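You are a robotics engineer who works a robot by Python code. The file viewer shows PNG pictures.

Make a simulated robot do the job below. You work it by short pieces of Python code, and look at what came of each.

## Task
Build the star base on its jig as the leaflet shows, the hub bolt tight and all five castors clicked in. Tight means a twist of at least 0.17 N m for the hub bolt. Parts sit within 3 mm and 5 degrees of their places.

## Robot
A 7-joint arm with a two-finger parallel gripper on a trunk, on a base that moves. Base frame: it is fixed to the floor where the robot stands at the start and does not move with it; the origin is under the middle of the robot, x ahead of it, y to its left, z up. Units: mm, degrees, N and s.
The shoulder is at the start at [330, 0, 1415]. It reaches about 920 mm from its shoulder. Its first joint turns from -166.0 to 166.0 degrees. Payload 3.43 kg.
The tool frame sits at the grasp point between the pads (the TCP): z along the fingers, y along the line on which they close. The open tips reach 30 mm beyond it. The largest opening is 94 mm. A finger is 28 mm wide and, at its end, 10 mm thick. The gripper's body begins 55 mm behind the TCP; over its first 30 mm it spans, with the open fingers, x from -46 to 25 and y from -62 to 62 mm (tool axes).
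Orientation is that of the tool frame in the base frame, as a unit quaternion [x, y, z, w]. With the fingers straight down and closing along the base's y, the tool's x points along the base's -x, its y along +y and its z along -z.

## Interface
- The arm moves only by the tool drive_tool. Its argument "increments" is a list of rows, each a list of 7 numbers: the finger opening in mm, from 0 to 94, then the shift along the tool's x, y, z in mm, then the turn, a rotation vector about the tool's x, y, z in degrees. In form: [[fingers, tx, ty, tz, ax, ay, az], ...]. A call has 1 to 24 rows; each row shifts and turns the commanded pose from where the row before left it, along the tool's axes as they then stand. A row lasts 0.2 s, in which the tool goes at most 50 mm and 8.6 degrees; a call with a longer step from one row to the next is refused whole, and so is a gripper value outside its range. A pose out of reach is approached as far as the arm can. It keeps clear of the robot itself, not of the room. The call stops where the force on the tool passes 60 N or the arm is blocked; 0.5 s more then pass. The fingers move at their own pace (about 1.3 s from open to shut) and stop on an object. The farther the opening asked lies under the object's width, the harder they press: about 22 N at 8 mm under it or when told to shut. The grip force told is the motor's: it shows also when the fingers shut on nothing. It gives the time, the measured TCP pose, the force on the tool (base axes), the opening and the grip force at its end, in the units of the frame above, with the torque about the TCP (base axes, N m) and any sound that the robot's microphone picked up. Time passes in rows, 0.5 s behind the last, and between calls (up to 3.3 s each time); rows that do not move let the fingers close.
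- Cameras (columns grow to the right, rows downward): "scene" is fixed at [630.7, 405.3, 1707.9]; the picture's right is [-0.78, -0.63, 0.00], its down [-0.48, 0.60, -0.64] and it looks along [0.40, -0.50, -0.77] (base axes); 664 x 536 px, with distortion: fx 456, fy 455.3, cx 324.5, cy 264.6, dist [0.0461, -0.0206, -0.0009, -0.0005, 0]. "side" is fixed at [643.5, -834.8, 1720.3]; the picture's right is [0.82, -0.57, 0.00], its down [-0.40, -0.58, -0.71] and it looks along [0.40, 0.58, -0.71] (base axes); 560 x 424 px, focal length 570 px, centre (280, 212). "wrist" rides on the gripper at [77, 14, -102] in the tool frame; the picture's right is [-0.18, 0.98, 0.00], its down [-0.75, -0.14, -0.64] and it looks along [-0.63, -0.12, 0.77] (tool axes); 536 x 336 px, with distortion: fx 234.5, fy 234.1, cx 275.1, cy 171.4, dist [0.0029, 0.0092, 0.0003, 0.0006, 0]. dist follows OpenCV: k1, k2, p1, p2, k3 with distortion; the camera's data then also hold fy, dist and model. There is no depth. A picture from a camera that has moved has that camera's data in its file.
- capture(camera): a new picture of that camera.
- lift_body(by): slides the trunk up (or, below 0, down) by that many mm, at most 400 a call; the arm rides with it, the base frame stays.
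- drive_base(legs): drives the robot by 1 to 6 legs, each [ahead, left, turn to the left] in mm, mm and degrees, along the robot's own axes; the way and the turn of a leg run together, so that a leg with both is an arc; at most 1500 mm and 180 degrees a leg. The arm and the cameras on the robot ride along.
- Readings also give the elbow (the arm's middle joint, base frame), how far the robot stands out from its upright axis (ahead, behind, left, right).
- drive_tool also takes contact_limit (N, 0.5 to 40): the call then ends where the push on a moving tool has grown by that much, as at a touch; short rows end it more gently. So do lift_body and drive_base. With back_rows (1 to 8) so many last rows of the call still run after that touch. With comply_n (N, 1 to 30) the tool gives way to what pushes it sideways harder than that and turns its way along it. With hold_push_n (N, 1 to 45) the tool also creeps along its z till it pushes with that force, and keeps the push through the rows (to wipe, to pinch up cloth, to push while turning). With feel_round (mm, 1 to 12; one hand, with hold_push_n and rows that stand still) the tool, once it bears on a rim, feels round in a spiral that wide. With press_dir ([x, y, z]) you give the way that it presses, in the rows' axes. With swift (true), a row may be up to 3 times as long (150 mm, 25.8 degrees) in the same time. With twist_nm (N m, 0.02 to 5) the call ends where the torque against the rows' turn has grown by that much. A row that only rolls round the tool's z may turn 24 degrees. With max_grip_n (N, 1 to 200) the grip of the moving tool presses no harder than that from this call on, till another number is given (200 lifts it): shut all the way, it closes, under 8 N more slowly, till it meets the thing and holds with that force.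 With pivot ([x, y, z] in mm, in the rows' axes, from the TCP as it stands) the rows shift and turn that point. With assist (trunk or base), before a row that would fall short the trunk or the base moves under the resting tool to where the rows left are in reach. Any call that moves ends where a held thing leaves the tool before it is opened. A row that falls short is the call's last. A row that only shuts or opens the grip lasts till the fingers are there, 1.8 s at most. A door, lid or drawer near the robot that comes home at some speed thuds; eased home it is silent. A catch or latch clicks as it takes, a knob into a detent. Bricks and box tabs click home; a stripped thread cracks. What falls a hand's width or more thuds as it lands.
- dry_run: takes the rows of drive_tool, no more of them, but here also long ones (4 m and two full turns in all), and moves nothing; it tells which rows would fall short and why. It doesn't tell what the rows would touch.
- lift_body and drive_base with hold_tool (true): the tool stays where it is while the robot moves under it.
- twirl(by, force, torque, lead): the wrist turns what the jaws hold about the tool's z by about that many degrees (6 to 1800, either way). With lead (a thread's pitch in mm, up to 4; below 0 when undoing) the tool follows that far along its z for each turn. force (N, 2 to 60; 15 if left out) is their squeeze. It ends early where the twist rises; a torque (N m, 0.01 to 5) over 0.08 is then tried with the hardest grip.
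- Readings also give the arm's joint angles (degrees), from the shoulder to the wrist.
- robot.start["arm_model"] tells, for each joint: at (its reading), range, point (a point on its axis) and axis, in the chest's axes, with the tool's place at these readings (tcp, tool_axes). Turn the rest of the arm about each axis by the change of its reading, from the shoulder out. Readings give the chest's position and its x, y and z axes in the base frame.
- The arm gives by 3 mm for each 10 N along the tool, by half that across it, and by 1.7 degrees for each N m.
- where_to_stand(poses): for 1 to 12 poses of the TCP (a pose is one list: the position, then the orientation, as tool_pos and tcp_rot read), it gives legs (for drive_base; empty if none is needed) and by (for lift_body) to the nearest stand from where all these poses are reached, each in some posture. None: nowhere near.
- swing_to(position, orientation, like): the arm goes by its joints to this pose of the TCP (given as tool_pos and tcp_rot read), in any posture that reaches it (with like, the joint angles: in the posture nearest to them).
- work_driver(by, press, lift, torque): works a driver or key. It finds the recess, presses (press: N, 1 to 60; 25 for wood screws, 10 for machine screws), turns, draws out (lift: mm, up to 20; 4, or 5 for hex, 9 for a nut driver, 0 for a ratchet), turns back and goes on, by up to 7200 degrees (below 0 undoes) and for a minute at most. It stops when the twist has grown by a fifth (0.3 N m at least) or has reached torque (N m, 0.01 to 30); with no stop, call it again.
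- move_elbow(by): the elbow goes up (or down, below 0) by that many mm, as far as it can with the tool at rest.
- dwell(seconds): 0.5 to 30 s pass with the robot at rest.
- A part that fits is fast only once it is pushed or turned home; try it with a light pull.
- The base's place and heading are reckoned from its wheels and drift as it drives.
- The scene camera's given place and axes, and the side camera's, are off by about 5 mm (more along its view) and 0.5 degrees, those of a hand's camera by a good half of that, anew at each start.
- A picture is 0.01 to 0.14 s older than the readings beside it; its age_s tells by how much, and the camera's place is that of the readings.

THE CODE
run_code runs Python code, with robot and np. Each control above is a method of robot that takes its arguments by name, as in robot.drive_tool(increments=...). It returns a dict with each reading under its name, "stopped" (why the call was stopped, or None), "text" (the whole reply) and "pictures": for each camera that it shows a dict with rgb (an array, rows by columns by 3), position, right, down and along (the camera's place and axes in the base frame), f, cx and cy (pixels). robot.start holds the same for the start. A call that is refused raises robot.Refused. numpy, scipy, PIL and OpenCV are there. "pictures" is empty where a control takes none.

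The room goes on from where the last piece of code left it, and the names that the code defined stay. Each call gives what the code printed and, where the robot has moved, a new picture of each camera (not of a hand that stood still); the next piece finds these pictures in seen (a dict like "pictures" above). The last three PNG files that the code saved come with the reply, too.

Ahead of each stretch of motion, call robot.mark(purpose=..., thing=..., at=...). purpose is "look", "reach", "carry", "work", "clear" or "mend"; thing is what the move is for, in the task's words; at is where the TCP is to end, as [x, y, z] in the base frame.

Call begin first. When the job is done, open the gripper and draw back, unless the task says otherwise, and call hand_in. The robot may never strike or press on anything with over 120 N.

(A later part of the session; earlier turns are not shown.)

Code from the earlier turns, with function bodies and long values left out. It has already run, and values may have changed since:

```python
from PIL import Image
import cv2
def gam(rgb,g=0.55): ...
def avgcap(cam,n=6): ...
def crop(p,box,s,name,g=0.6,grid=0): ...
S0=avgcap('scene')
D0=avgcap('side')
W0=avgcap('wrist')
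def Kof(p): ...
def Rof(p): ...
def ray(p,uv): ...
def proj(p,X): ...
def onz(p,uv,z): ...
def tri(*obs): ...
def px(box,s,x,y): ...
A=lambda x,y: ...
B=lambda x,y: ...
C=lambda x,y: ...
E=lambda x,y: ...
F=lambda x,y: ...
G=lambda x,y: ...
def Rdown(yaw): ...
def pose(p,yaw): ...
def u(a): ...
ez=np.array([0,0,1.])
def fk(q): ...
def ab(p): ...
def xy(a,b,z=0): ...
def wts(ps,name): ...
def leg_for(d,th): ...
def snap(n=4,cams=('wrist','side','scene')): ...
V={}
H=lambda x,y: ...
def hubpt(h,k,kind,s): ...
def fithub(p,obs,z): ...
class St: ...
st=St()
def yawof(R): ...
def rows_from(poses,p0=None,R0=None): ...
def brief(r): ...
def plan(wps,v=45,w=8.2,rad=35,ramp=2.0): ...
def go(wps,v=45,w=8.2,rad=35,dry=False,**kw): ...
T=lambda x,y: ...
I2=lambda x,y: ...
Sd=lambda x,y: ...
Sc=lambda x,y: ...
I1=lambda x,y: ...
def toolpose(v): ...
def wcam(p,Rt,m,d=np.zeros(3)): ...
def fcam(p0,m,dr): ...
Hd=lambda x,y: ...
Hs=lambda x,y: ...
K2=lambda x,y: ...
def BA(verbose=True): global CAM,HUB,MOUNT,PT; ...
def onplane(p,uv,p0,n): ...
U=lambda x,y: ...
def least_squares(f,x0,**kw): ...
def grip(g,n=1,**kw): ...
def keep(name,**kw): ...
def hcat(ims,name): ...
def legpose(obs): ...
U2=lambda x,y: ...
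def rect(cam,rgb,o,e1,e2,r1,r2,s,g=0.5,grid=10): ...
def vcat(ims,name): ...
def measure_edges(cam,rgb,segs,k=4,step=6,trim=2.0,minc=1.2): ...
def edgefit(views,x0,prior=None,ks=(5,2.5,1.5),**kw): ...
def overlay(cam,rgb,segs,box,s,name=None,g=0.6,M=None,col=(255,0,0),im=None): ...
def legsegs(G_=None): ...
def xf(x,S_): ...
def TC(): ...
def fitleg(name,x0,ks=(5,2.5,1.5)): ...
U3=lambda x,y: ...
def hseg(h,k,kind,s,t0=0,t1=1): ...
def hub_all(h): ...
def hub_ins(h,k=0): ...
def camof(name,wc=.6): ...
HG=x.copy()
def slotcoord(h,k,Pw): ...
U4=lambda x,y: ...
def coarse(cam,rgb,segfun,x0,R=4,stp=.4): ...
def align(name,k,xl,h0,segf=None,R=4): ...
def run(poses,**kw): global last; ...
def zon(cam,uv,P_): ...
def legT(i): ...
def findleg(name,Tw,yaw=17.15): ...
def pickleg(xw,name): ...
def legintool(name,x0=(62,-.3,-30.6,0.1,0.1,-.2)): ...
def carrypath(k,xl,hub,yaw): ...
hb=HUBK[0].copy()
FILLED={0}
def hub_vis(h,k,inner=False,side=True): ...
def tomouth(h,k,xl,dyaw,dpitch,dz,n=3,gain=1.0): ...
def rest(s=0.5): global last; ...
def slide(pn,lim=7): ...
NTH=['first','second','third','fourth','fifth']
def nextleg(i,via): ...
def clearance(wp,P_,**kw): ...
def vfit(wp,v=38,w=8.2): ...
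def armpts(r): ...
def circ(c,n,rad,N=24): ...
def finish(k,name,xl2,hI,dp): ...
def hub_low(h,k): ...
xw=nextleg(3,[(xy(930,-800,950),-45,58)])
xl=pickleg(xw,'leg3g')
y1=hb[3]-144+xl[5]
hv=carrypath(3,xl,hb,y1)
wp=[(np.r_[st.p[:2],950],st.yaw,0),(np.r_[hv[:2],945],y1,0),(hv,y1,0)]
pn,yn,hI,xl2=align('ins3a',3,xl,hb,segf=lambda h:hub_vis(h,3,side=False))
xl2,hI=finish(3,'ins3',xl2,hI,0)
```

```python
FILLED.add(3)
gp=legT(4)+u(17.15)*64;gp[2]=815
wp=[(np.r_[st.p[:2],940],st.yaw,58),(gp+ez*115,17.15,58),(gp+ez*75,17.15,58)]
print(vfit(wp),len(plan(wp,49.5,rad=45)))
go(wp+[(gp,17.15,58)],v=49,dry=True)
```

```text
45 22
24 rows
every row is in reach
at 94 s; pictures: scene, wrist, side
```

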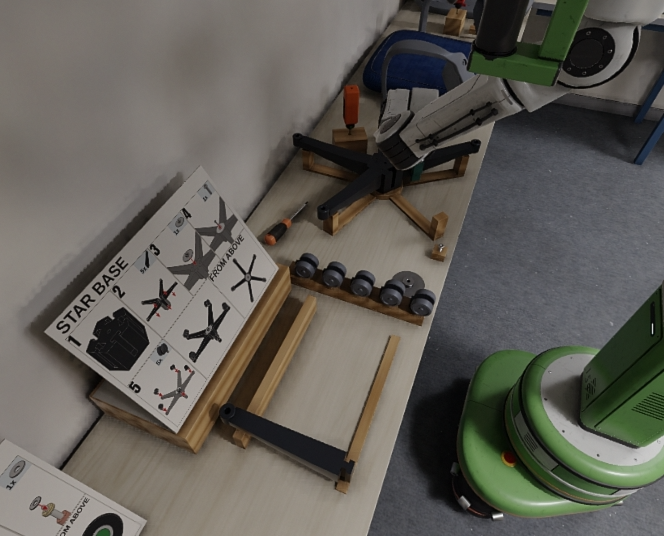

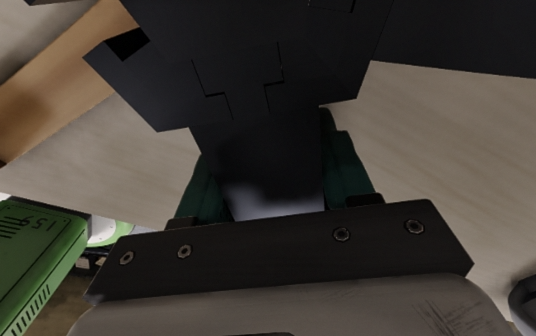

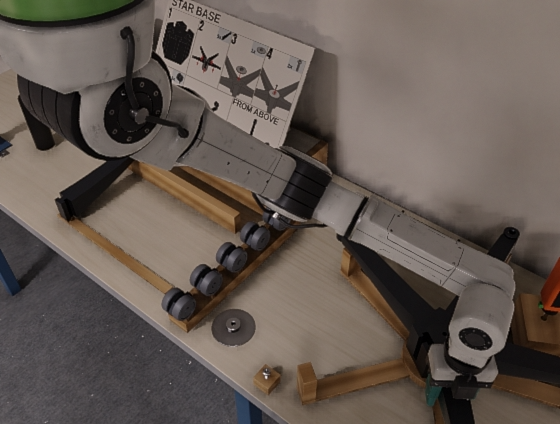

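```python
def nextleg(i,via):
    robot.mark(purpose='clear',thing=NTH[i-1]+' leg',at=(st.p+ez*90).tolist())
    r=grip(58,1)
    gp=legT(i)+u(17.15)*65;gp[2]=815
    robot.mark(purpose='reach',thing=NTH[i]+' leg',at=gp.tolist())
    wp=[(np.r_[st.p[:2],947],st.yaw,58)]+via+[(gp+ez*115,17.15,58),(gp+ez*74,17.15,58)]
    r=go(wp,v=vfit(wp),rad=35)
    assert not r['stopped']
    keep('leg%dh'%i)
    xw=findleg('leg%dh'%i,legT(i)+u(17)*2)
    assert np.linalg.norm(xw[:3]-legT(i))<6.5
    return xw
xw=nextleg(4,[])
xl=pickleg(xw,'leg4g')
for y1 in (hb[3]+144+xl[5],hb[3]-216+xl[5]):
    hv=carrypath(2,xl,hb,y1);print(hv,y1)
    wp=[(np.r_[st.p[:2],945],st.yaw,0),(np.r_[hv[:2],945],y1,0),(hv,y1,0)]
    ps=plan(wp,45,8.5);print(len(ps))
    print(robot.dry_run(increments=rows_from([ps[int(round(i))] for i in np.linspace(0,len(ps)-1,min(24,len(ps)))]))['text'])
```

```text
t 94.5 stop None | pos [1145.7, -621.5, 840.0] cmd [1146.27 -622.81  839.6 ] yaw -126.36 zax [-0.1  0.2] | F [-0.32, -0.17, -0.6] T [0.01, 0.03, 0.02] | w 57.7 0.1 | q [2.5, 42.7, 87.7, 70.6, -43.9, -77.6, 65.1] elb [1028.4, -328.7, 1142.3] ch [774.8, -351.8, 1415.2]
   >> joints allow a turn about the tool's z of: [120.0, -260.0]
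t 99.8 stop None | pos [820.2, 201.4, 889.9] cmd [820.63 201.63 889.  ] yaw 17.14 zax [-0.23 -0.03] | F [0.8, -0.7, -0.2] T [-0.05, -0.03, -0.02] | w 57.7 0.1 | q [-101.6, 62.4, 99.1, 50.2, -73.0, -66.4, 44.6] elb [652.1, -46.8, 1238.5] ch [774.3, -351.4, 1415.3]
   >> joints allow a turn about the tool's z of: [120.0, -220.0]
leg [760.55 183.13 844.7   17.2 ] [781.09 -43.14] err 0.09 shift [ 0.12  0.08 -0.8 ]
t 101.3 stop None | pos [819.1, 202.0, 815.2] cmd [820.25 201.62 815.  ] yaw 17.14 zax [-0.23 -0.03] | F [-0.3, -0.3, -0.1] T [0.01, 0.01, -0.01] | w 57.7 0.1 | q [-92.7, 55.2, 93.9, 30.3, -73.5, -58.7, 55.6] elb [708.6, -51.9, 1200.7] ch [774.3, -351.4, 1415.3]
   >> joints allow a turn about the tool's z of: [110.0, -230.0]
t 102.7 stop None | pos [819.6, 200.6, 816.9] cmd [820.25 201.62 815.  ] yaw 17.36 zax [-0.11 -0.02] | F [-0.17, -0.25, 0.85] T [-0.03, 0.0, 0.04] | w 46.8 21.7 | q [-92.8, 55.2, 93.8, 30.5, -73.3, -58.8, 55.1] elb [707.8, -52.7, 1201.9] ch [774.4, -351.5, 1415.3]
   >> joints allow a turn about the tool's z of: [110.0, -230.0]
leg4g leg in tool [ 62.89   0.35 -29.39   0.06  -0.05   0.34] err 0.08 [0.02 0.02 0.05 0.11 0.03 0.04]
[1115.62 -521.17  898.91] 161.59176959416658
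23
every row is in reach
[1115.62 -521.17  898.91] -198.40823040583342
31
every row is in reach
at 103 s; pictures: scene, wrist, side, a.png, b.png
```

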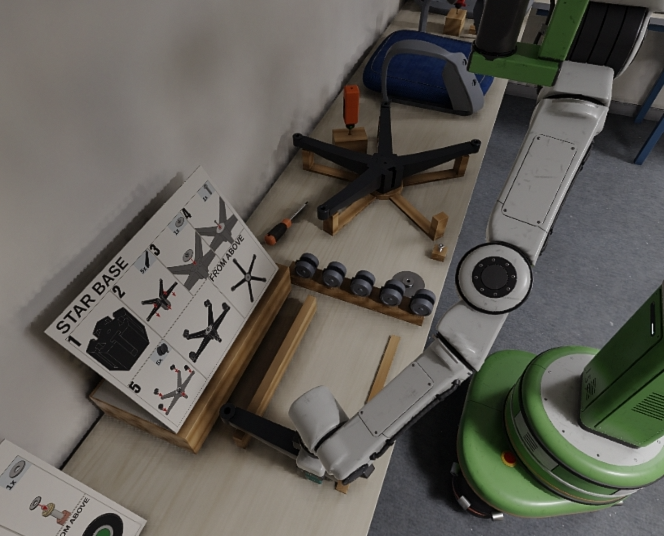

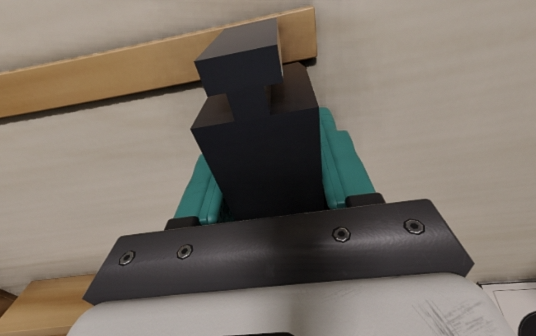

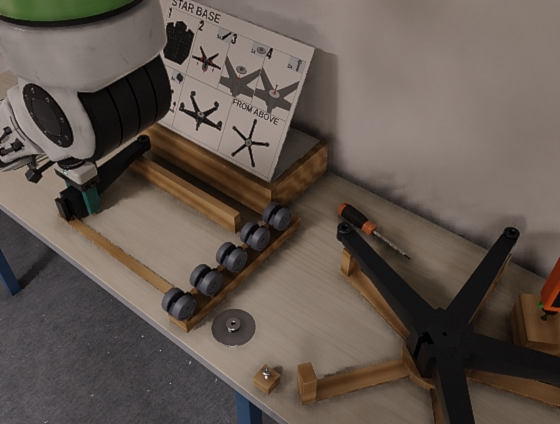

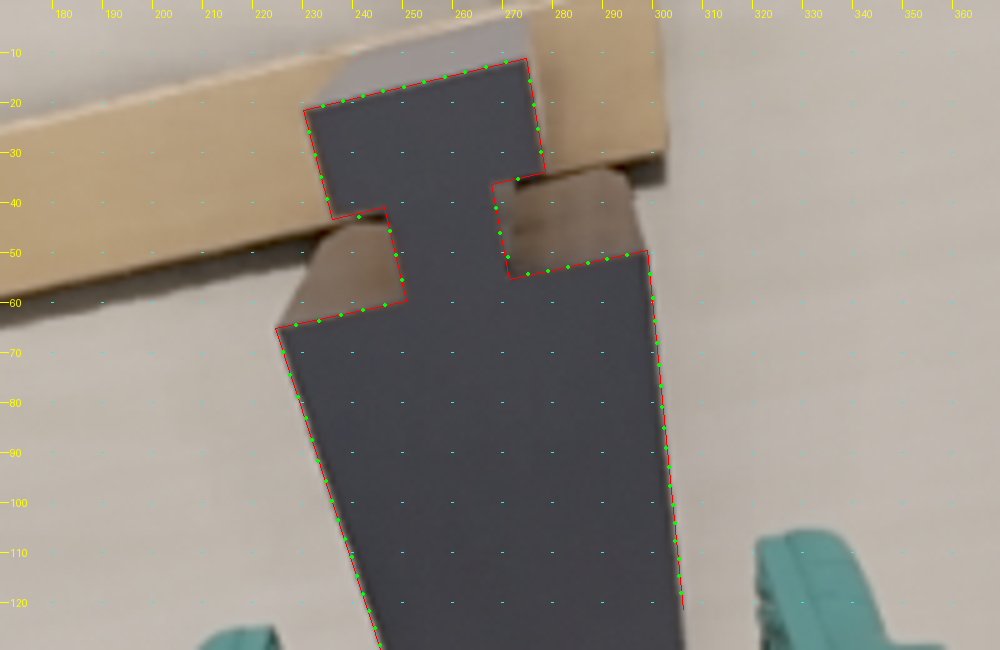

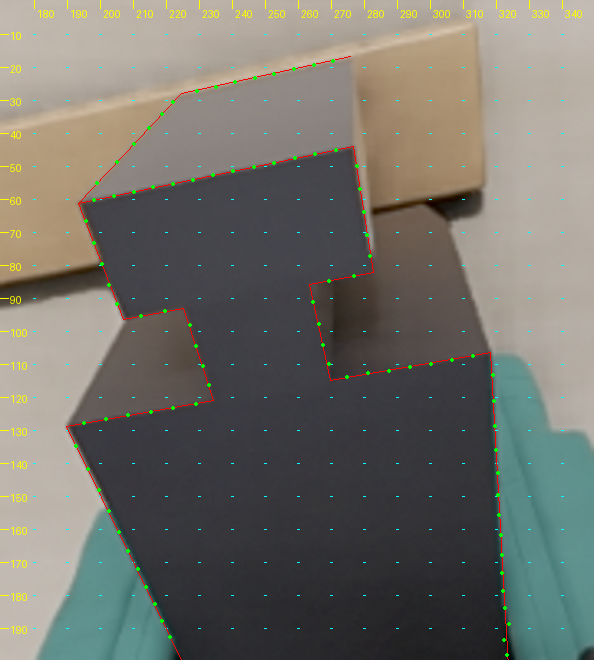

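```python
robot.mark(purpose='carry',thing='fifth leg',at=(hv-ez*59).tolist())
r=go(wp,v=42,w=8.5)
keep('ins2a')
pn,yn,hI,xl2=align('ins2a',2,xl,hb,segf=lambda h:hub_vis(h,2,side=False));print(pn,yn)
```

```text
t 108.0 stop None | pos [1055.5, -370.7, 944.6] cmd [1053.72 -369.69  945.  ] yaw -153.18 zax [-0.17 -0.28] | F [-0.3, -0.3, -2.7] T [0.03, -0.11, -0.04] | w 46.8 22.1 | q [-50.1, 62.3, 118.7, 117.1, -52.2, -80.2, 91.8] elb [934.8, -72.5, 1226.5] ch [774.3, -351.2, 1415.4]
   >> joints allow a turn about the tool's z of: [110.0, -320.0]
t 109.9 stop None | pos [1115.3, -521.5, 900.3] cmd [1115.62 -521.17  898.91] yaw 161.70 zax [ 0.08 -0.24] | F [0.2, 0.2, -2.5] T [-0.01, -0.11, 0.01] | w 46.8 21.8 | q [-16.7, 58.9, 111.1, 94.8, -55.8, -74.5, 125.8] elb [1052.1, -213.5, 1212.9] ch [774.6, -351.6, 1415.8]
   >> joints allow a turn about the tool's z of: [60.0, -350.0]
hub [1198.71 -550.13  867.97   17.16] err 0.04 [0.13 0.16 0.24 0.19] 8
ins2a leg in tool [ 62.81   0.37 -29.28   0.16  -0.1    0.42] err 0.07 [0.04 0.03 0.07 0.13 0.04 0.05]
T bottom in slot [-1.19 -0.83  6.42] dyaw -0.02 pitch(far end down) -0.10
[1114.24 -521.56  892.49] -198.42486822672603
at 110 s; pictures: scene, wrist, side, a.png
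```

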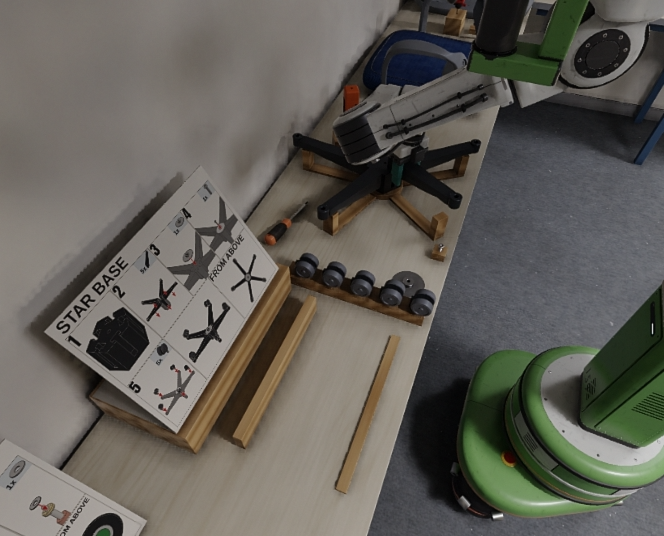

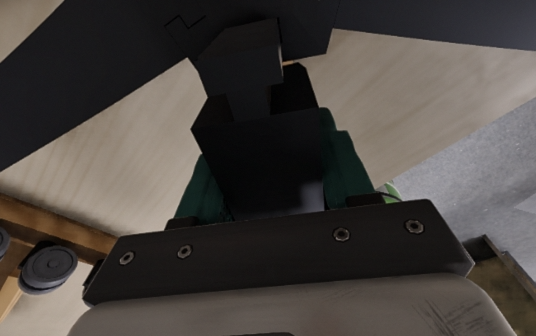

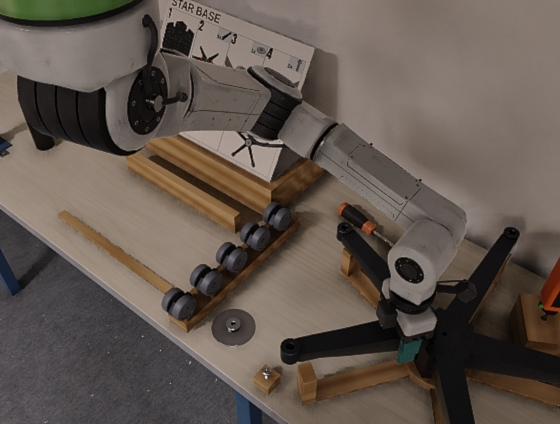

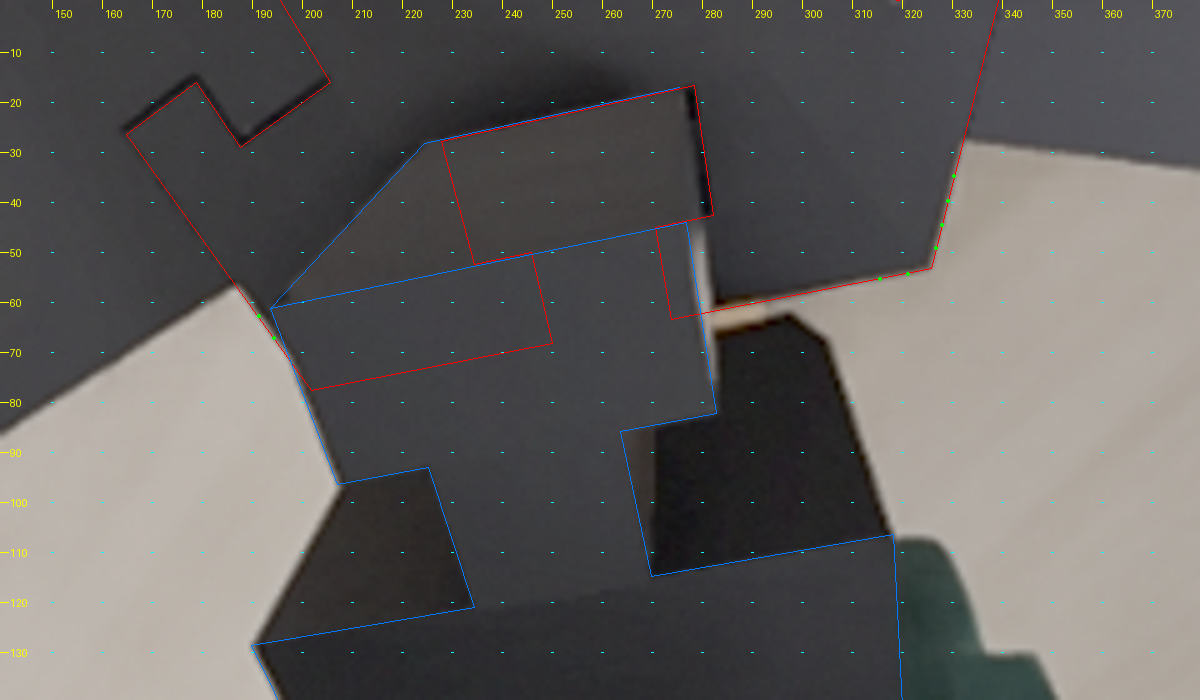

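```python
xl2,hI=finish(2,'ins2',xl2,hI,0)
```

```text
t 110.8 stop None | pos [1113.8, -520.6, 895.1] cmd [1114.65 -521.46  894.19] yaw 161.81 zax [0. 0.] | F [0.2, -0.3, -2.8] T [-0.06, -0.13, 0.0] | w 46.8 21.8 | q [-16.3, 58.4, 111.3, 94.0, -55.5, -74.4, 125.8] elb [1052.7, -217.2, 1208.0] ch [774.6, -351.6, 1415.8]
   >> joints allow a turn about the tool's z of: [60.0, -350.0]
hub [1198.7  -549.94  868.63   17.22] err 0.02 [0.13 0.16 0.23 0.19] 9
ins2b leg in tool [ 62.81   0.38 -29.3    0.27  -0.16   0.37] err 0.09 [0.03 0.03 0.07 0.13 0.04 0.05]
T bottom in slot [-0.36 -0.19  1.06] dyaw 0.00 pitch(far end down) -0.17
t 114.7 stop stopped in row 17: the force on the tool changed by as much as was asked; the commanded pose now lies on the row's line, as far along as the tool got | pos [1114.3, -521.7, 841.3] cmd [1114.33 -521.5   841.3 ] yaw 161.81 zax [ 0.11 -0.02] | F [-2.2, 1.3, -3.2] T [-0.06, -0.15, -0.04] | w 46.8 21.2 | q [-15.0, 54.0, 113.1, 85.8, -52.8, -68.9, 128.9] elb [1040.7, -230.9, 1187.3] ch [774.6, -351.6, 1415.7]
   >> joints allow a turn about the tool's z of: [60.0, -350.0]
   >> stopped in row 17: the force on the tool changed by as much as was asked; the commanded pose now lies on the row's line, as far along as the tool got
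at 115 s; pictures: scene, wrist, side, a.png, b.png
```

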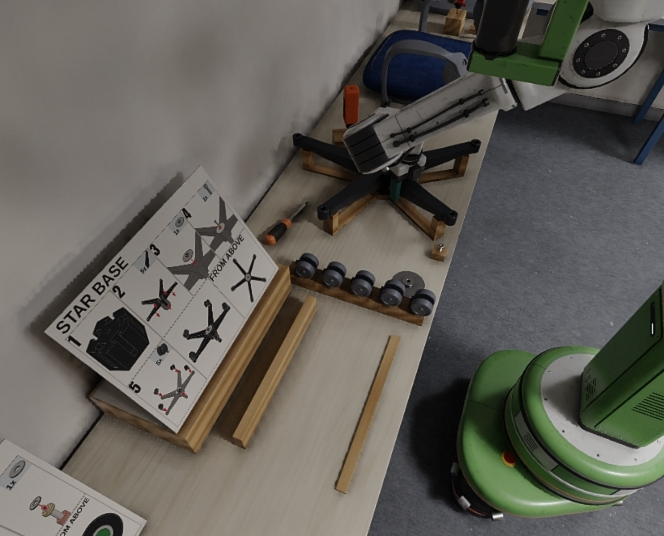

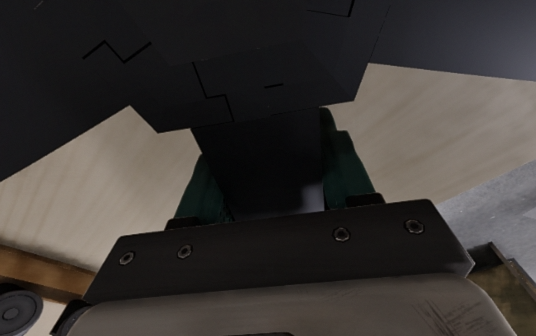

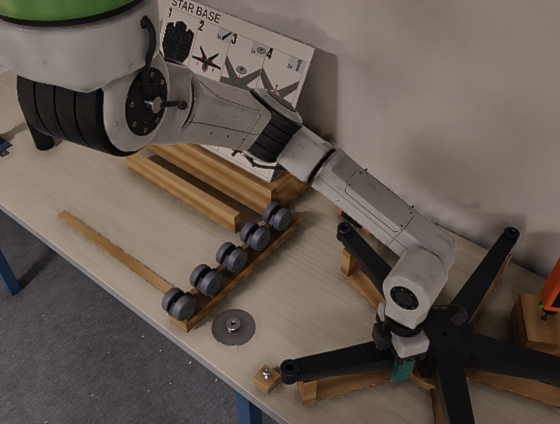

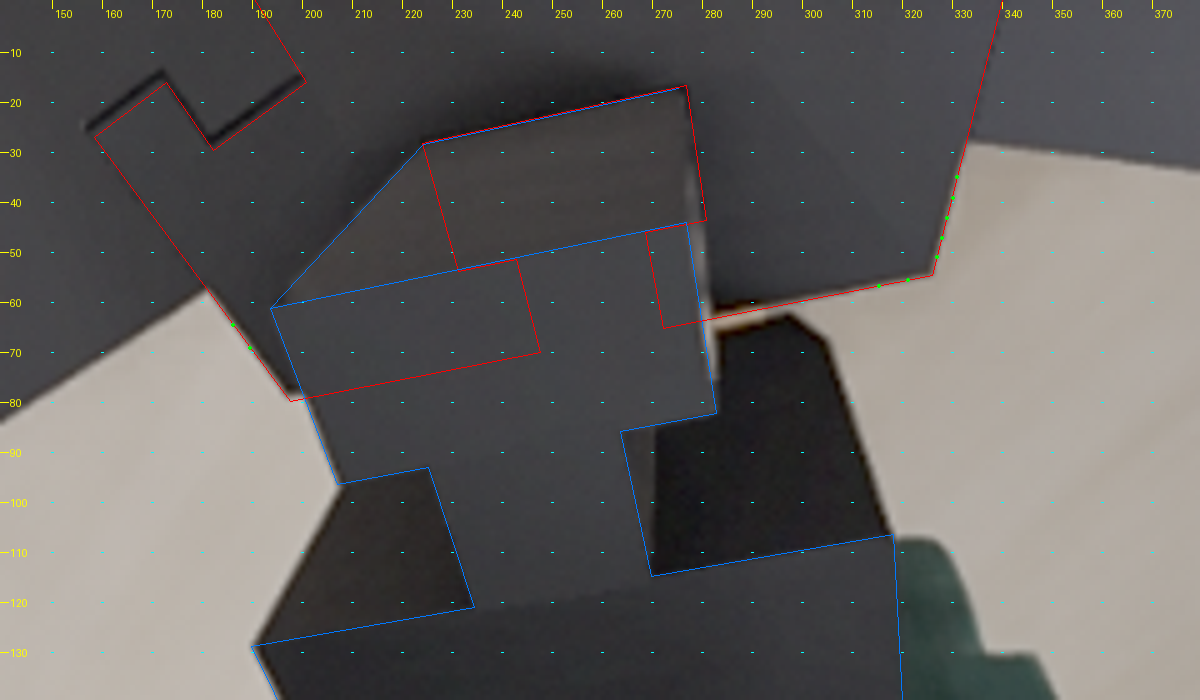

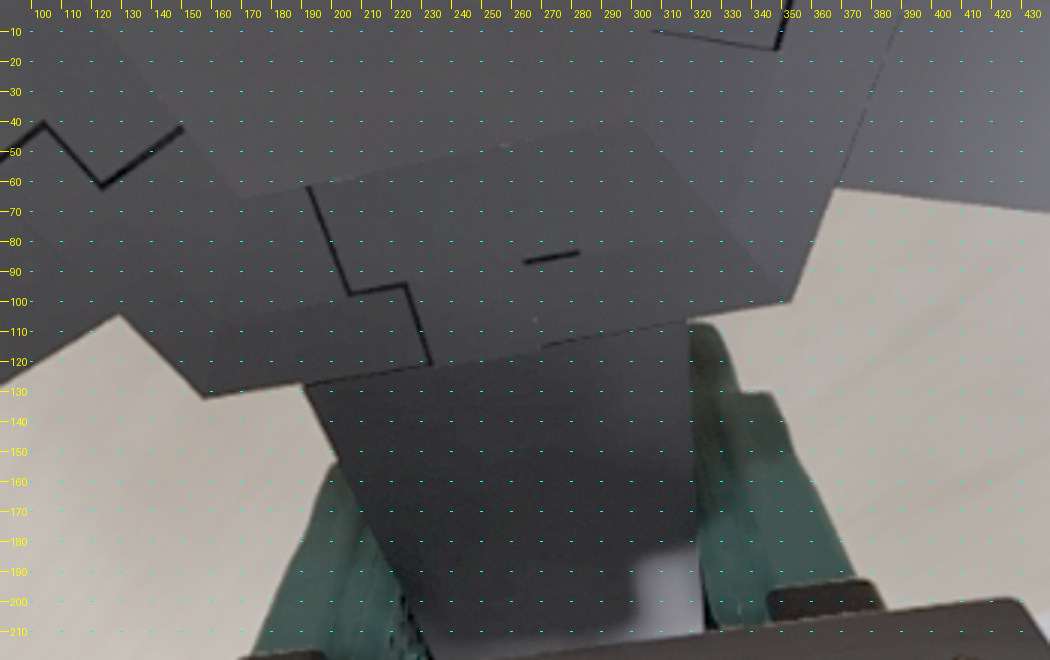

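```python
def arc(c,rad,a0=0,a1=360,N=24):
    P_=[np.array(c)+rad*u(t) for t in np.linspace(a0,a1,N+1)];return [(P_[i],P_[i+1]) for i in range(N)]
c=CAM['leg0h'];pc=PT['plate']
for q in [(252,400),(385,517),(436,475),(305,361)]: print('boss',np.linalg.norm(onz(c,K2(*q),792)-pc))
for q in [(314,425),(375,455),(330,412),(355,469)]: print('hole',np.linalg.norm(onz(c,K2(*q),792)-pc))
for z in (778,780,782,784): print(z,[np.linalg.norm((onz(c,K2(*q),z)-pc)[:2]).round(1) for q in [(102,270),(200,490),(480,632),(590,375),(150,172)]],[np.linalg.norm((onz(c,K2(*q),z)-pc)[:2]).round(1) for q in [(462,430),(410,370),(345,339)]])
src=np.float32([px((30,150),4,*q) for q in [(57,727),(681,62),(993,470),(588,1135)]])
Hm=cv2.getPerspectiveTransform(src,np.float32([[0,0],[1200,0],[1200,800],[0,800]]))
Image.fromarray(gam(np.clip(cv2.warpPerspective(S0['rgb'].astype(np.float32),Hm,(1200,800),flags=cv2.INTER_CUBIC),0,255),.6)).save('a.png')
hcat([crop(D0,(250,358,285,398),14,None,g=.8),crop(S0,(425,235,455,268),14,None,g=.8),crop(W0,(240,190,272,225),14,None,g=.8)],'b.png')
```

```text
boss 13.84136205491852
boss 13.987365279928055
boss 14.609391589281802
boss 13.341378447893105
hole 4.58398935421203
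hole 4.890844768374066
hole 4.877781662125516
hole 5.167782256966707
778 [np.float64(43.7), np.float64(45.9), np.float64(44.3), np.float64(40.6), np.float64(43.2)] [np.float64(12.2), np.float64(11.0), np.float64(13.3)]
780 [np.float64(42.5), np.float64(43.9), np.float64(43.2), np.float64(41.9), np.float64(42.7)] [np.float64(13.4), np.float64(12.5), np.float64(13.8)]
782 [np.float64(41.3), np.float64(41.9), np.float64(42.1), np.float64(43.2), np.float64(42.4)] [np.float64(14.8), np.float64(13.9), np.float64(14.4)]
784 [np.float64(40.1), np.float64(39.9), np.float64(41.1), np.float64(44.5), np.float64(42.1)] [np.float64(16.1), np.float64(15.4), np.float64(15.2)]
at 115 s; pictures: a.png, b.png
```

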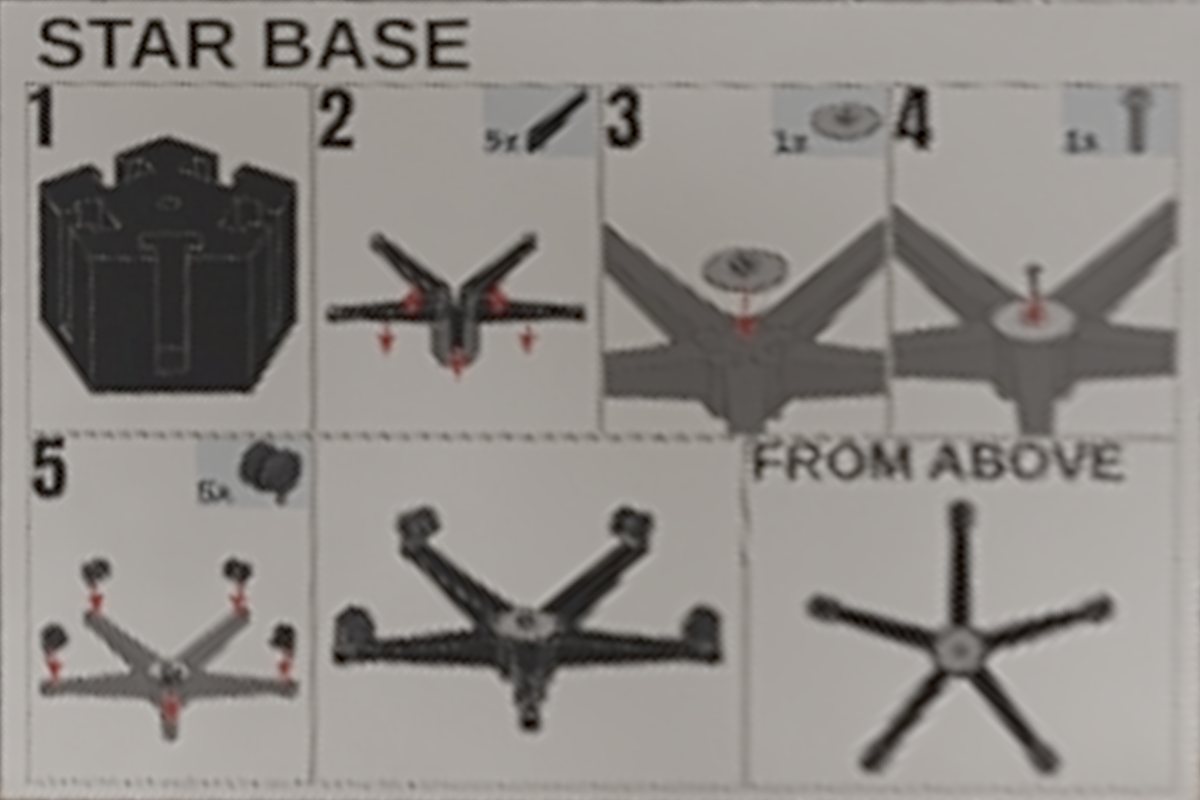

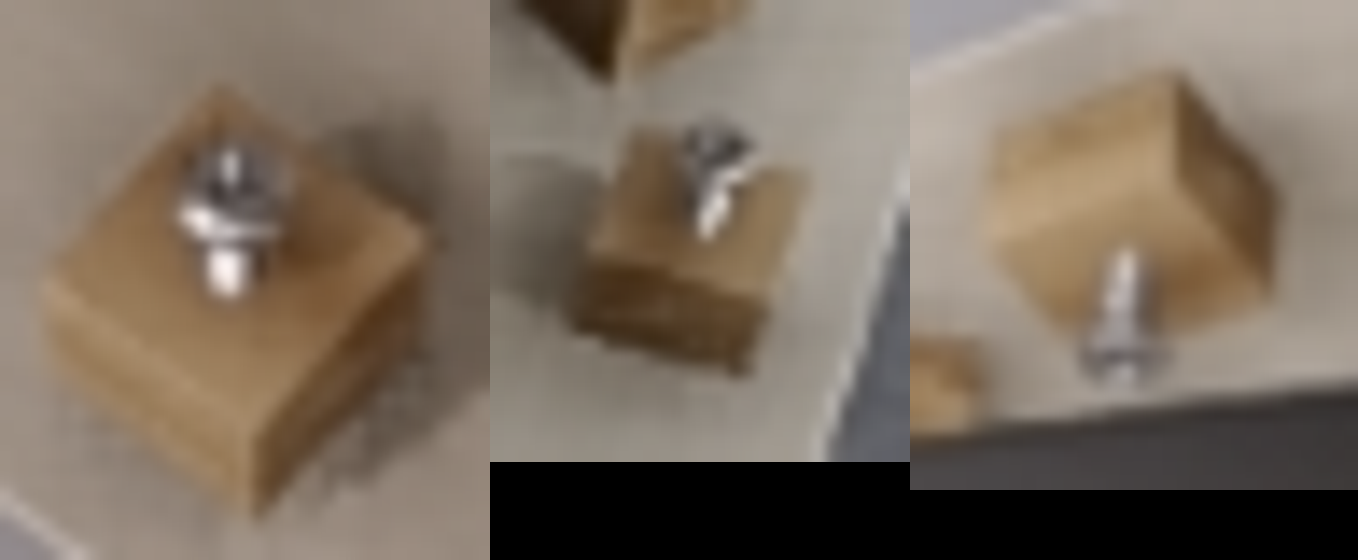

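```python
FILLED.add(2)
robot.mark(purpose='clear',thing='fifth leg',at=(st.p+ez*90).tolist())
r=grip(58,1)
pc=PT['plate'].copy()
robot.mark(purpose='reach',thing='hub plate',at=[float(pc[0]),float(pc[1]),812.])
wp=[(np.r_[st.p[:2],942],st.yaw,58),(np.r_[pc[:2],915],-73,42),(np.r_[pc[:2],835],-73,42)]
print(robot.dry_run(increments=rows_from(plan(wp,35)))['text'])
r=go(wp,v=35)
keep('plh')
def platesegs(x): return arc(x[:3],x[3],0,360,16)
p,Rr=V['plh']['cmd'];cc=wcam(p,Rr.as_matrix(),MOUNT);rgb=V['plh']['wrist']['rgb']
overlay(cc,rgb,arc(pc,14)+arc(pc,4.7)+arc(pc-ez*11,42.5),(170,70,380,230),5.5,'a.png',g=.8)
```

```text
t 115.5 stop None | pos [1114.2, -522.0, 841.7] cmd [1114.33 -521.5   841.3 ] yaw 161.81 zax [ 0.11 -0.02] | F [-0.14, 0.8, -1.63] T [-0.03, 0.0, -0.01] | w 57.8 0.1 | q [-15.0, 54.0, 113.1, 85.9, -52.8, -69.0, 128.8] elb [1039.8, -231.6, 1185.2] ch [774.6, -351.7, 1415.8]
   >> joints allow a turn about the tool's z of: [60.0, -350.0]
every row is in reach
t 120.1 stop None | pos [928.3, -279.3, 835.1] cmd [ 929.73 -277.48  835.  ] yaw -72.75 zax [0.16 0.02] | F [0.2, 0.2, 0.3] T [0.01, 0.02, 0.01] | w 43.6 0.1 | q [-92.4, 54.7, 140.8, 115.1, -33.1, -70.7, 38.7] elb [707.0, -73.3, 1179.7] ch [774.4, -351.5, 1415.8]
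   >> joints allow a turn about the tool's z of: [160.0, -250.0]
at 120 s; pictures: scene, wrist, side, a.png
```

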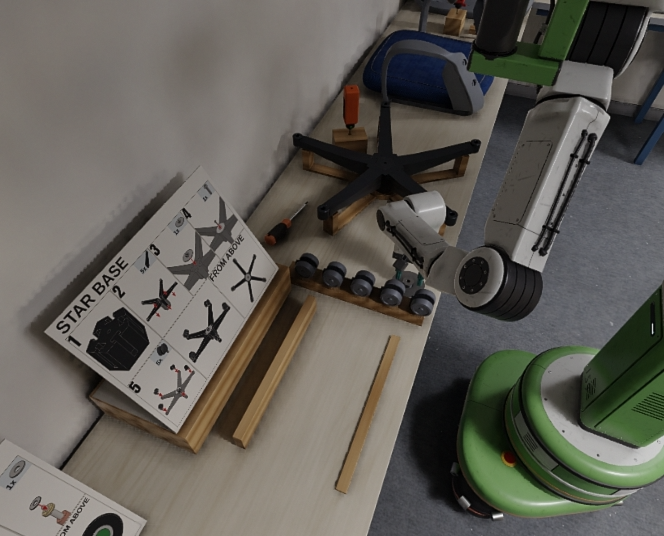

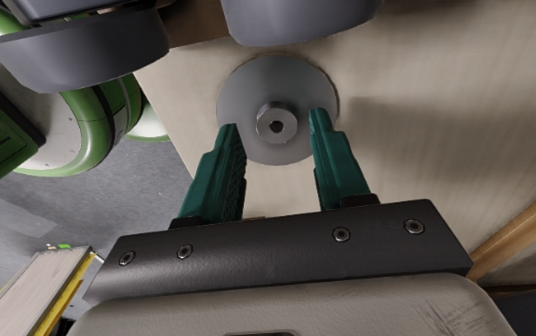

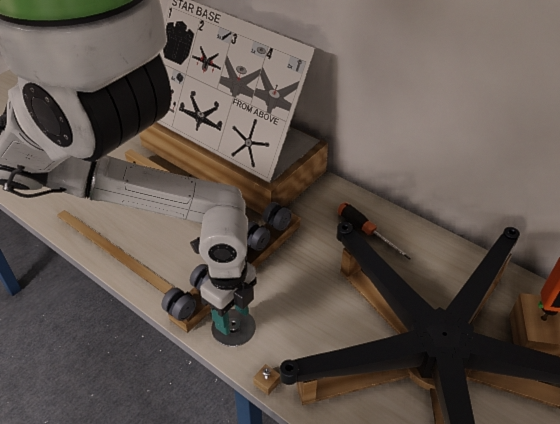

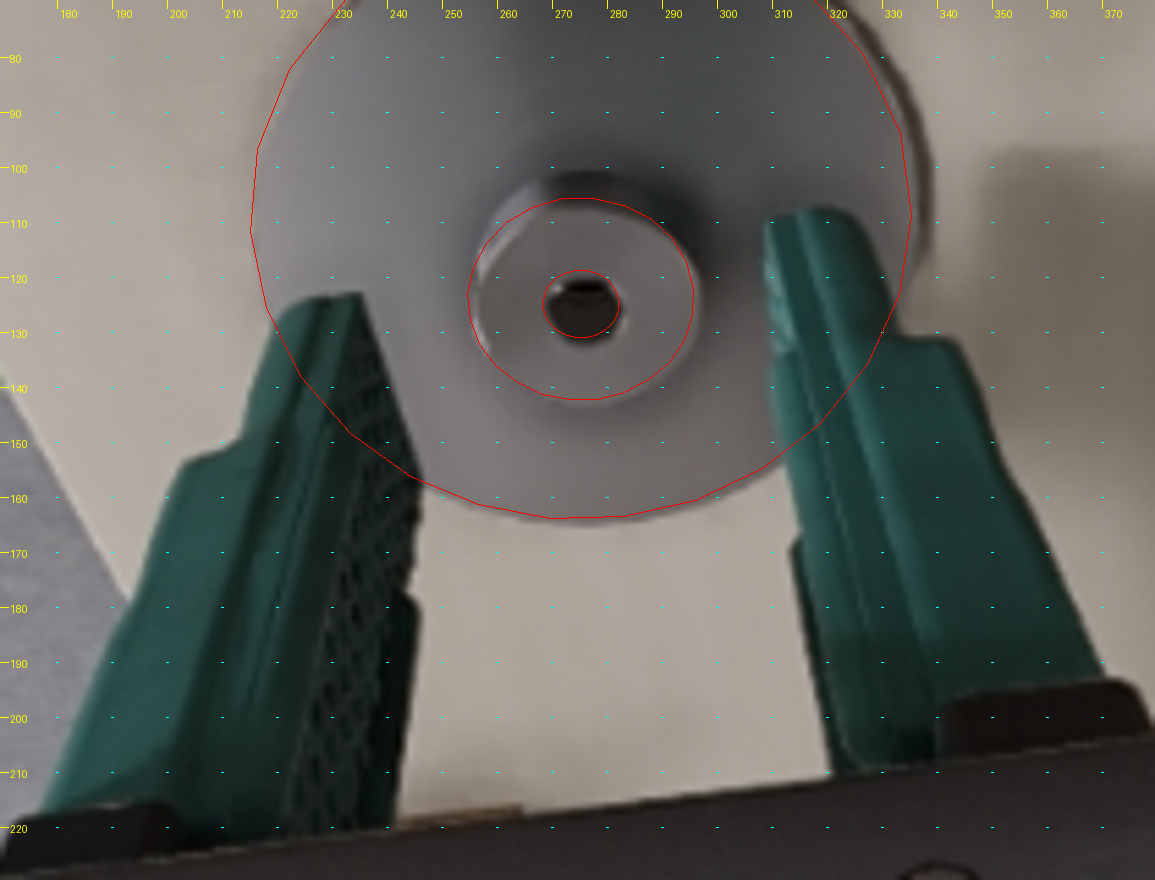

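```python
def plate_segs_tool(x,R_=42.5):
    c=np.array(x[:3])
    return arc(c+ez*11,x[3],-40,50,8)+arc(c+ez*11,x[3],160,215,5)+arc(c,x[4],-50,50,6)+arc(c,x[5],120,240,4)
x,e,sd,Ms=edgefit([(TC(),rgb,plate_segs_tool)],[-.8,.5,43,42.5,14,4.7],prior=np.array([3,3,1,.3,.3,.3]),ks=(2.5,1.5),step=3,trim=.5);print(x,e,sd)
g=st.p+st.R.apply([x[0],x[1],0]);g[2]=812.3
r=go([(g,st.yaw,42)],v=8,contact_limit=5)
r=grip(0,1)
keep('plg')
rgb=V['plg']['wrist']['rgb']
def plate_segs_tool2(x):
    c=np.array(x[:3])
    return arc(c+ez*11,x[3],-70,65,14)+arc(c,x[4],-50,50,6)+arc(c,x[5],120,240,4)+arc(c+ez*11,x[3],180,205,3)
xp,e,sd,Ms=edgefit([(TC(),rgb,plate_segs_tool2)],[0,0,20.5,*x[3:]],prior=np.array([3,3,1,.1,.1,.1]),ks=(3,1.5),step=3,trim=.5);print(xp,e,sd)
overlay(TC(),rgb,plate_segs_tool2(xp),(180,50,370,210),5.5,'a.png',g=.7,M=Ms[0])
```

```text
[-0.57  0.06 42.36 42.83 13.49  4.92] 0.25082562480769793 [0.36 0.09 0.71 0.2  0.09 0.11]
t 122.0 stop stopped in row 5: the force on the tool changed by as much as was asked; the commanded pose now lies on the row's line, as far along as the tool got | pos [929.0, -277.0, 813.2] cmd [ 929.95 -277.99  813.23] yaw -72.75 zax [0. 0.] | F [0.2, 0.3, -0.5] T [-0.01, 0.01, 0.0] | w 43.6 0.0 | q [-91.7, 53.4, 141.9, 111.2, -32.3, -68.0, 39.2] elb [709.1, -79.3, 1172.4] ch [774.4, -351.5, 1415.7]
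   >> joints allow a turn about the tool's z of: [150.0, -240.0]
   >> stopped in row 5: the force on the tool changed by as much as was asked; the commanded pose now lies on the row's line, as far along as the tool got
t 123.2 stop None | pos [929.1, -276.9, 813.4] cmd [ 929.95 -277.99  813.23] yaw -72.75 zax [ 0.09 -0.07] | F [-0.2, 0.23, -0.04] T [-0.03, -0.04, 0.01] | w 27.3 21.8 | q [-91.7, 53.5, 141.8, 111.2, -32.4, -68.0, 39.2] elb [705.4, -77.8, 1170.6] ch [774.4, -351.5, 1415.8]
   >> joints allow a turn about the tool's z of: [150.0, -240.0]
[-0.16  0.06 20.82 42.79 13.52  5.33] 0.23348669972290892 [0.17 0.05 0.3  0.09 0.06 0.07]
at 123 s; pictures: scene, wrist, side, a.png
```

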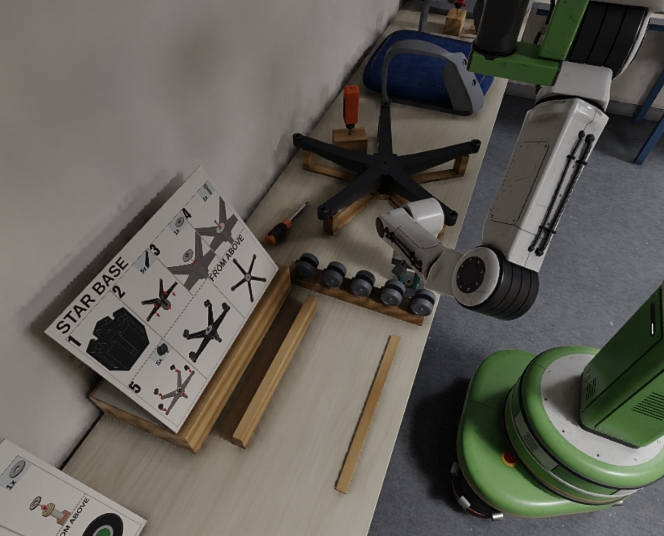

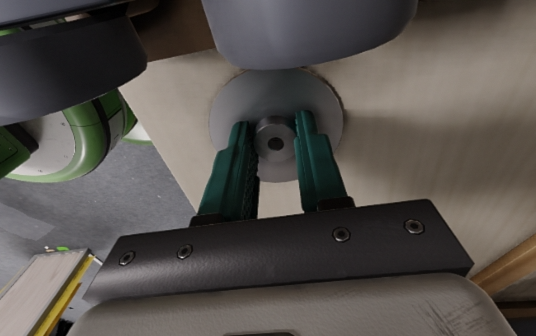

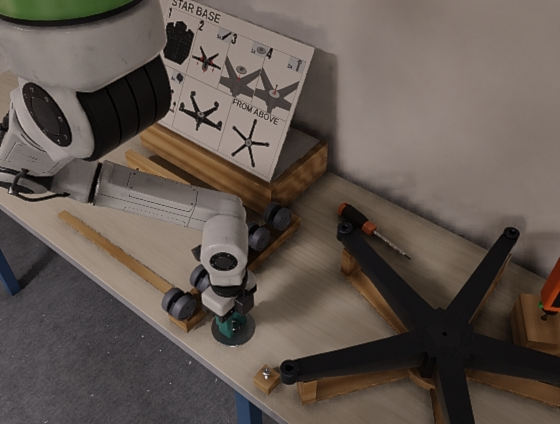

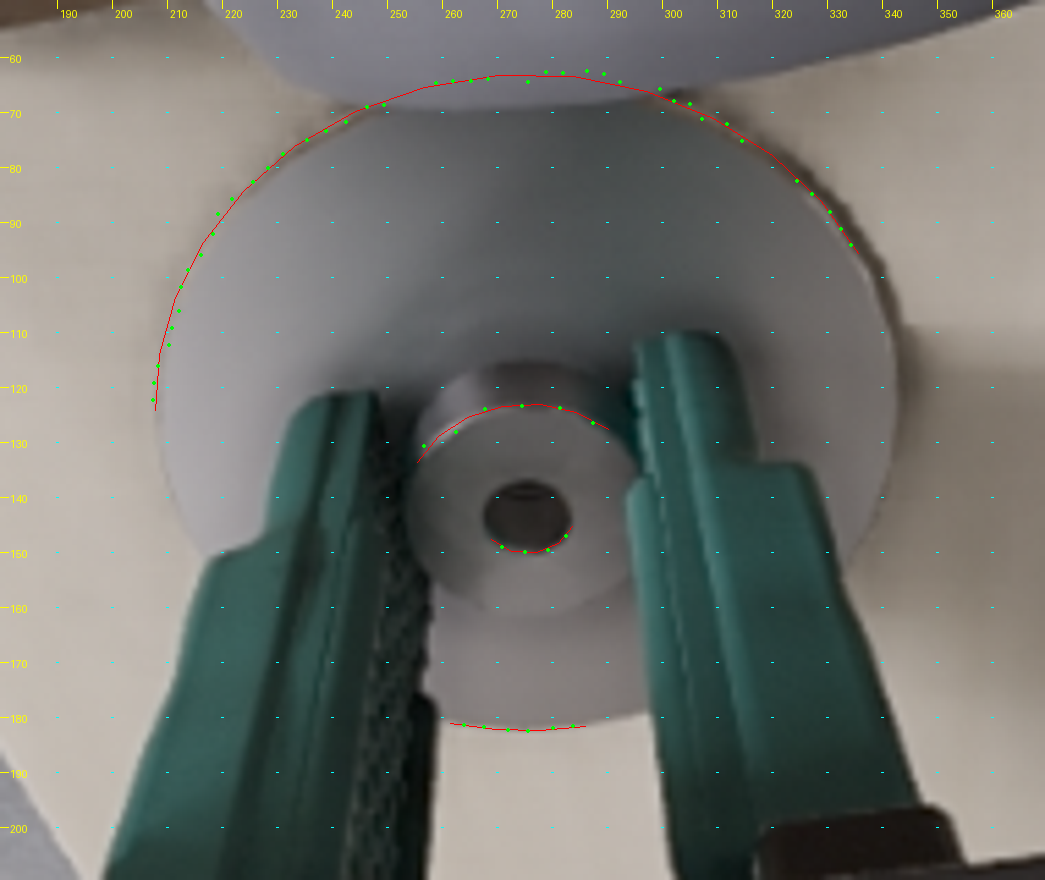

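```python
hc=np.array([1200.0,-549.8,869.3])
robot.mark(purpose='carry',thing='hub plate',at=(hc+ez*34).tolist())
wp=[(np.r_[st.p[:2]+u(-73)[:2]*8,945],st.yaw,0),(hc+ez*76,-73,0),(hc+ez*39,-73,0)]
r=go(wp,v=35)
keep('plo')
p,Rr=V['plo']['cmd'];cc=wcam(p,Rr.as_matrix(),MOUNT);rgb=V['plo']['wrist']['rgb']
def hub_corners(h,ks=(0,1,2,4)): return [s for k in ks for s in (hseg(h,k,'face',1,.62,1),hseg(h,k+1,'face',-1,.62,1))]
h0_=np.r_[hc,17.2,HG[4:]]
im=overlay(cc,rgb,hub_corners(h0_),(160,20,390,200),5,None,g=.5)
overlay(TC(),rgb,plate_segs_tool2(xp),(160,20,390,200),5,'a.png',im=im,col=(0,120,255))
```

```text
t 127.2 stop None | pos [1201.5, -549.5, 907.5] cmd [1200.  -549.8  908.3] yaw -72.75 zax [ 0.09 -0.07] | F [-0.8, 0.3, -1.5] T [0.03, -0.02, -0.04] | w 27.3 21.6 | q [-8.3, 34.3, 68.3, 81.4, -31.7, -94.7, 30.1] elb [991.0, -292.6, 1119.2] ch [774.0, -352.6, 1416.1]
   >> joints allow a turn about the tool's z of: [160.0, -220.0]
at 127 s; pictures: scene, wrist, side, a.png
```

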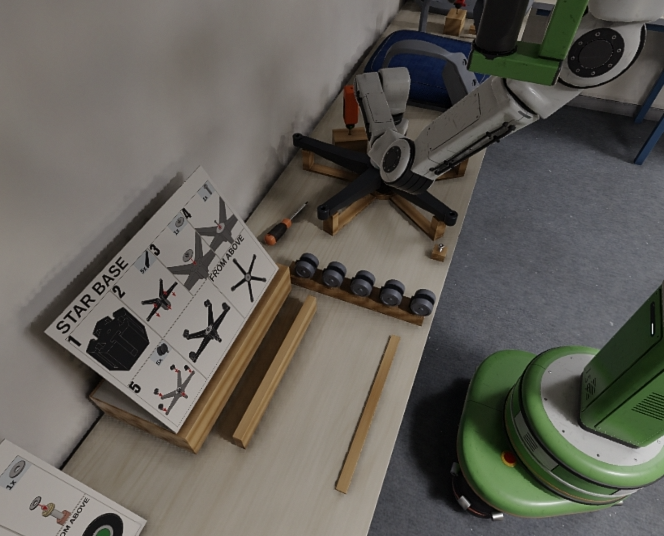

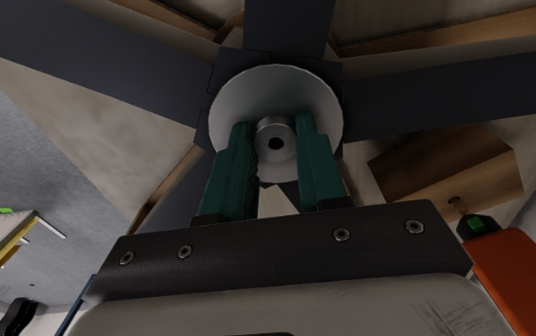

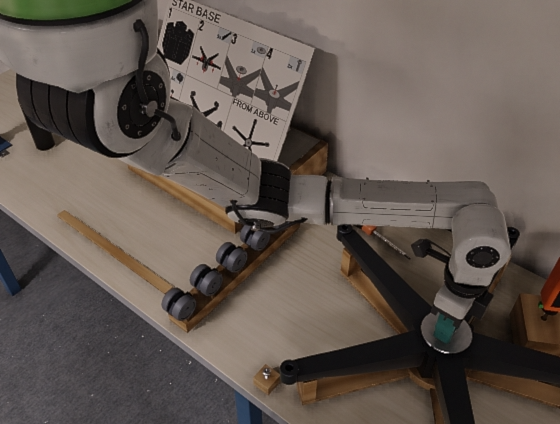

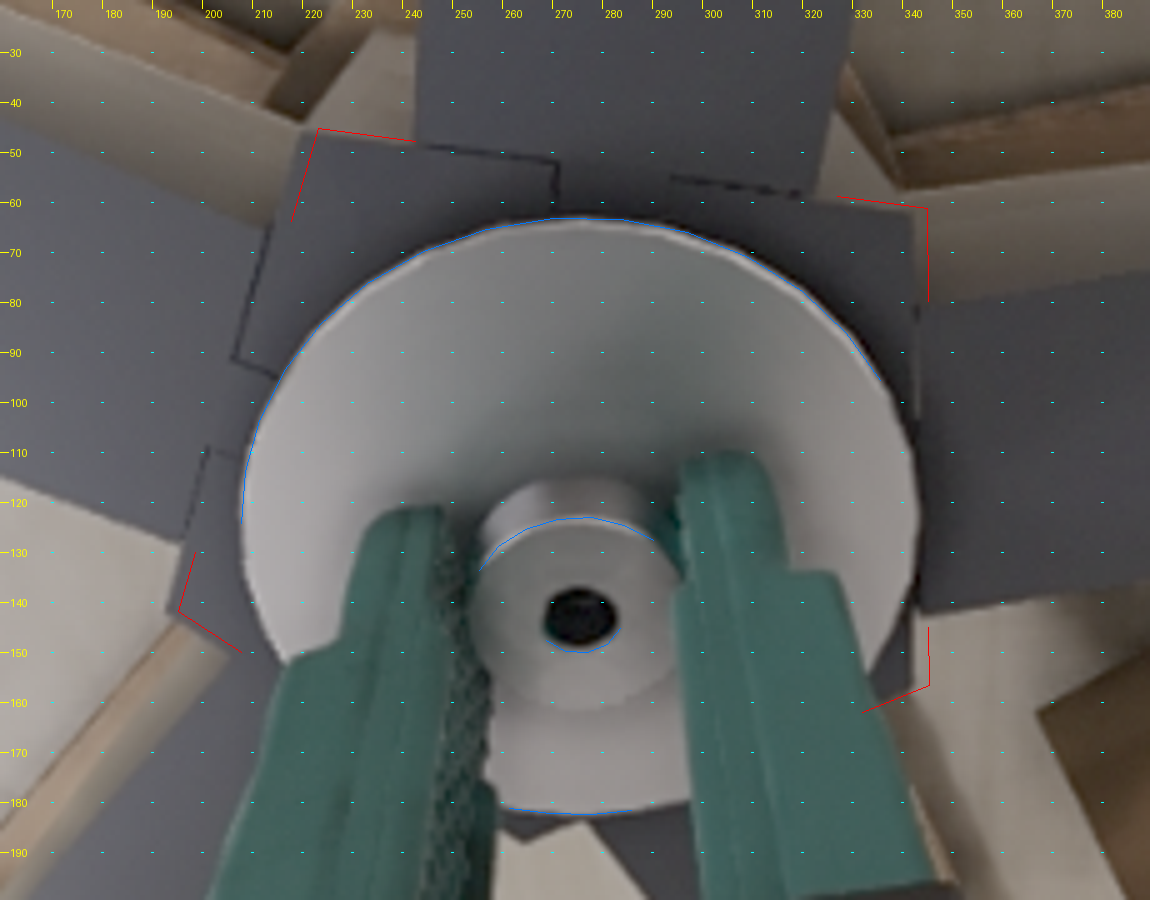

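```python
def plate_segs3(x):
    c=np.array(x[:3]);top=c+ez*x[6];bot=c+ez*(x[6]+x[7])
    return arc(bot,x[3],-65,80,24)+arc(top,x[3],-25,50,12)+arc(top,x[3],176,207,5)+arc(c,x[4],-35,50,10)+arc(top,x[4],-35,50,10)+arc(c,x[4],150,230,8)+arc(c,x[5],0,360,10)
def fitplate(name,h0_):
    p,Rr=V[name]['cmd'];cc=wcam(p,Rr.as_matrix(),MOUNT);rgb=V[name]['wrist']['rgb']
    sf=lambda h:hub_corners(h,(0,1,2,3,4))
    x=coarse(cc,rgb,sf,h0_,3.2)
    h,e,sd,Ms=edgefit([(cc,rgb,sf)],x,prior=np.array([3,3,1.5,.5,.01,.01,.01,.01,.01]),ks=(1.5,1.0),step=4,trim=2,minc=.8);print('hub',h[:4],e,sd[:4])
    xp,e,sd,M2=edgefit([(TC(),rgb,plate_segs3)],[-.16,.06,20.8,42.8,13.6,4.6,9,2],prior=np.array([1,1,.3,.5,.3,.5,1,.5]),ks=(1.2,.8),step=3,trim=.5,minc=.8);print('plate',xp,e,sd)
    im=overlay(cc,rgb,sf(h),(160,20,390,200),5,None,g=.5,M=Ms[0]);overlay(TC(),rgb,plate_segs3(xp),(160,20,390,200),5,'a.png',im=im,col=(0,120,255),M=M2[0])
    d=h[:3]-(p+Rr.apply(xp[:3]+ez*(xp[6]+xp[7])));print('hub - plate bottom',d);return d,h,xp
d,h,xp3=fitplate('plo',h0_)
```

```text
hub [1198.07 -550.2   869.56   17.01] 0.07357695016531626 [0.06 0.06 0.15 0.07]
plate [-0.24  0.13 20.76 42.87 13.86  4.8  10.06  0.23] 0.14783616997400617 [0.19 0.04 0.29 0.11 0.05 0.06 0.13 0.14]
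hub - plate bottom [-2.12 -0.22 -7.69]
at 127 s; pictures: a.png
```

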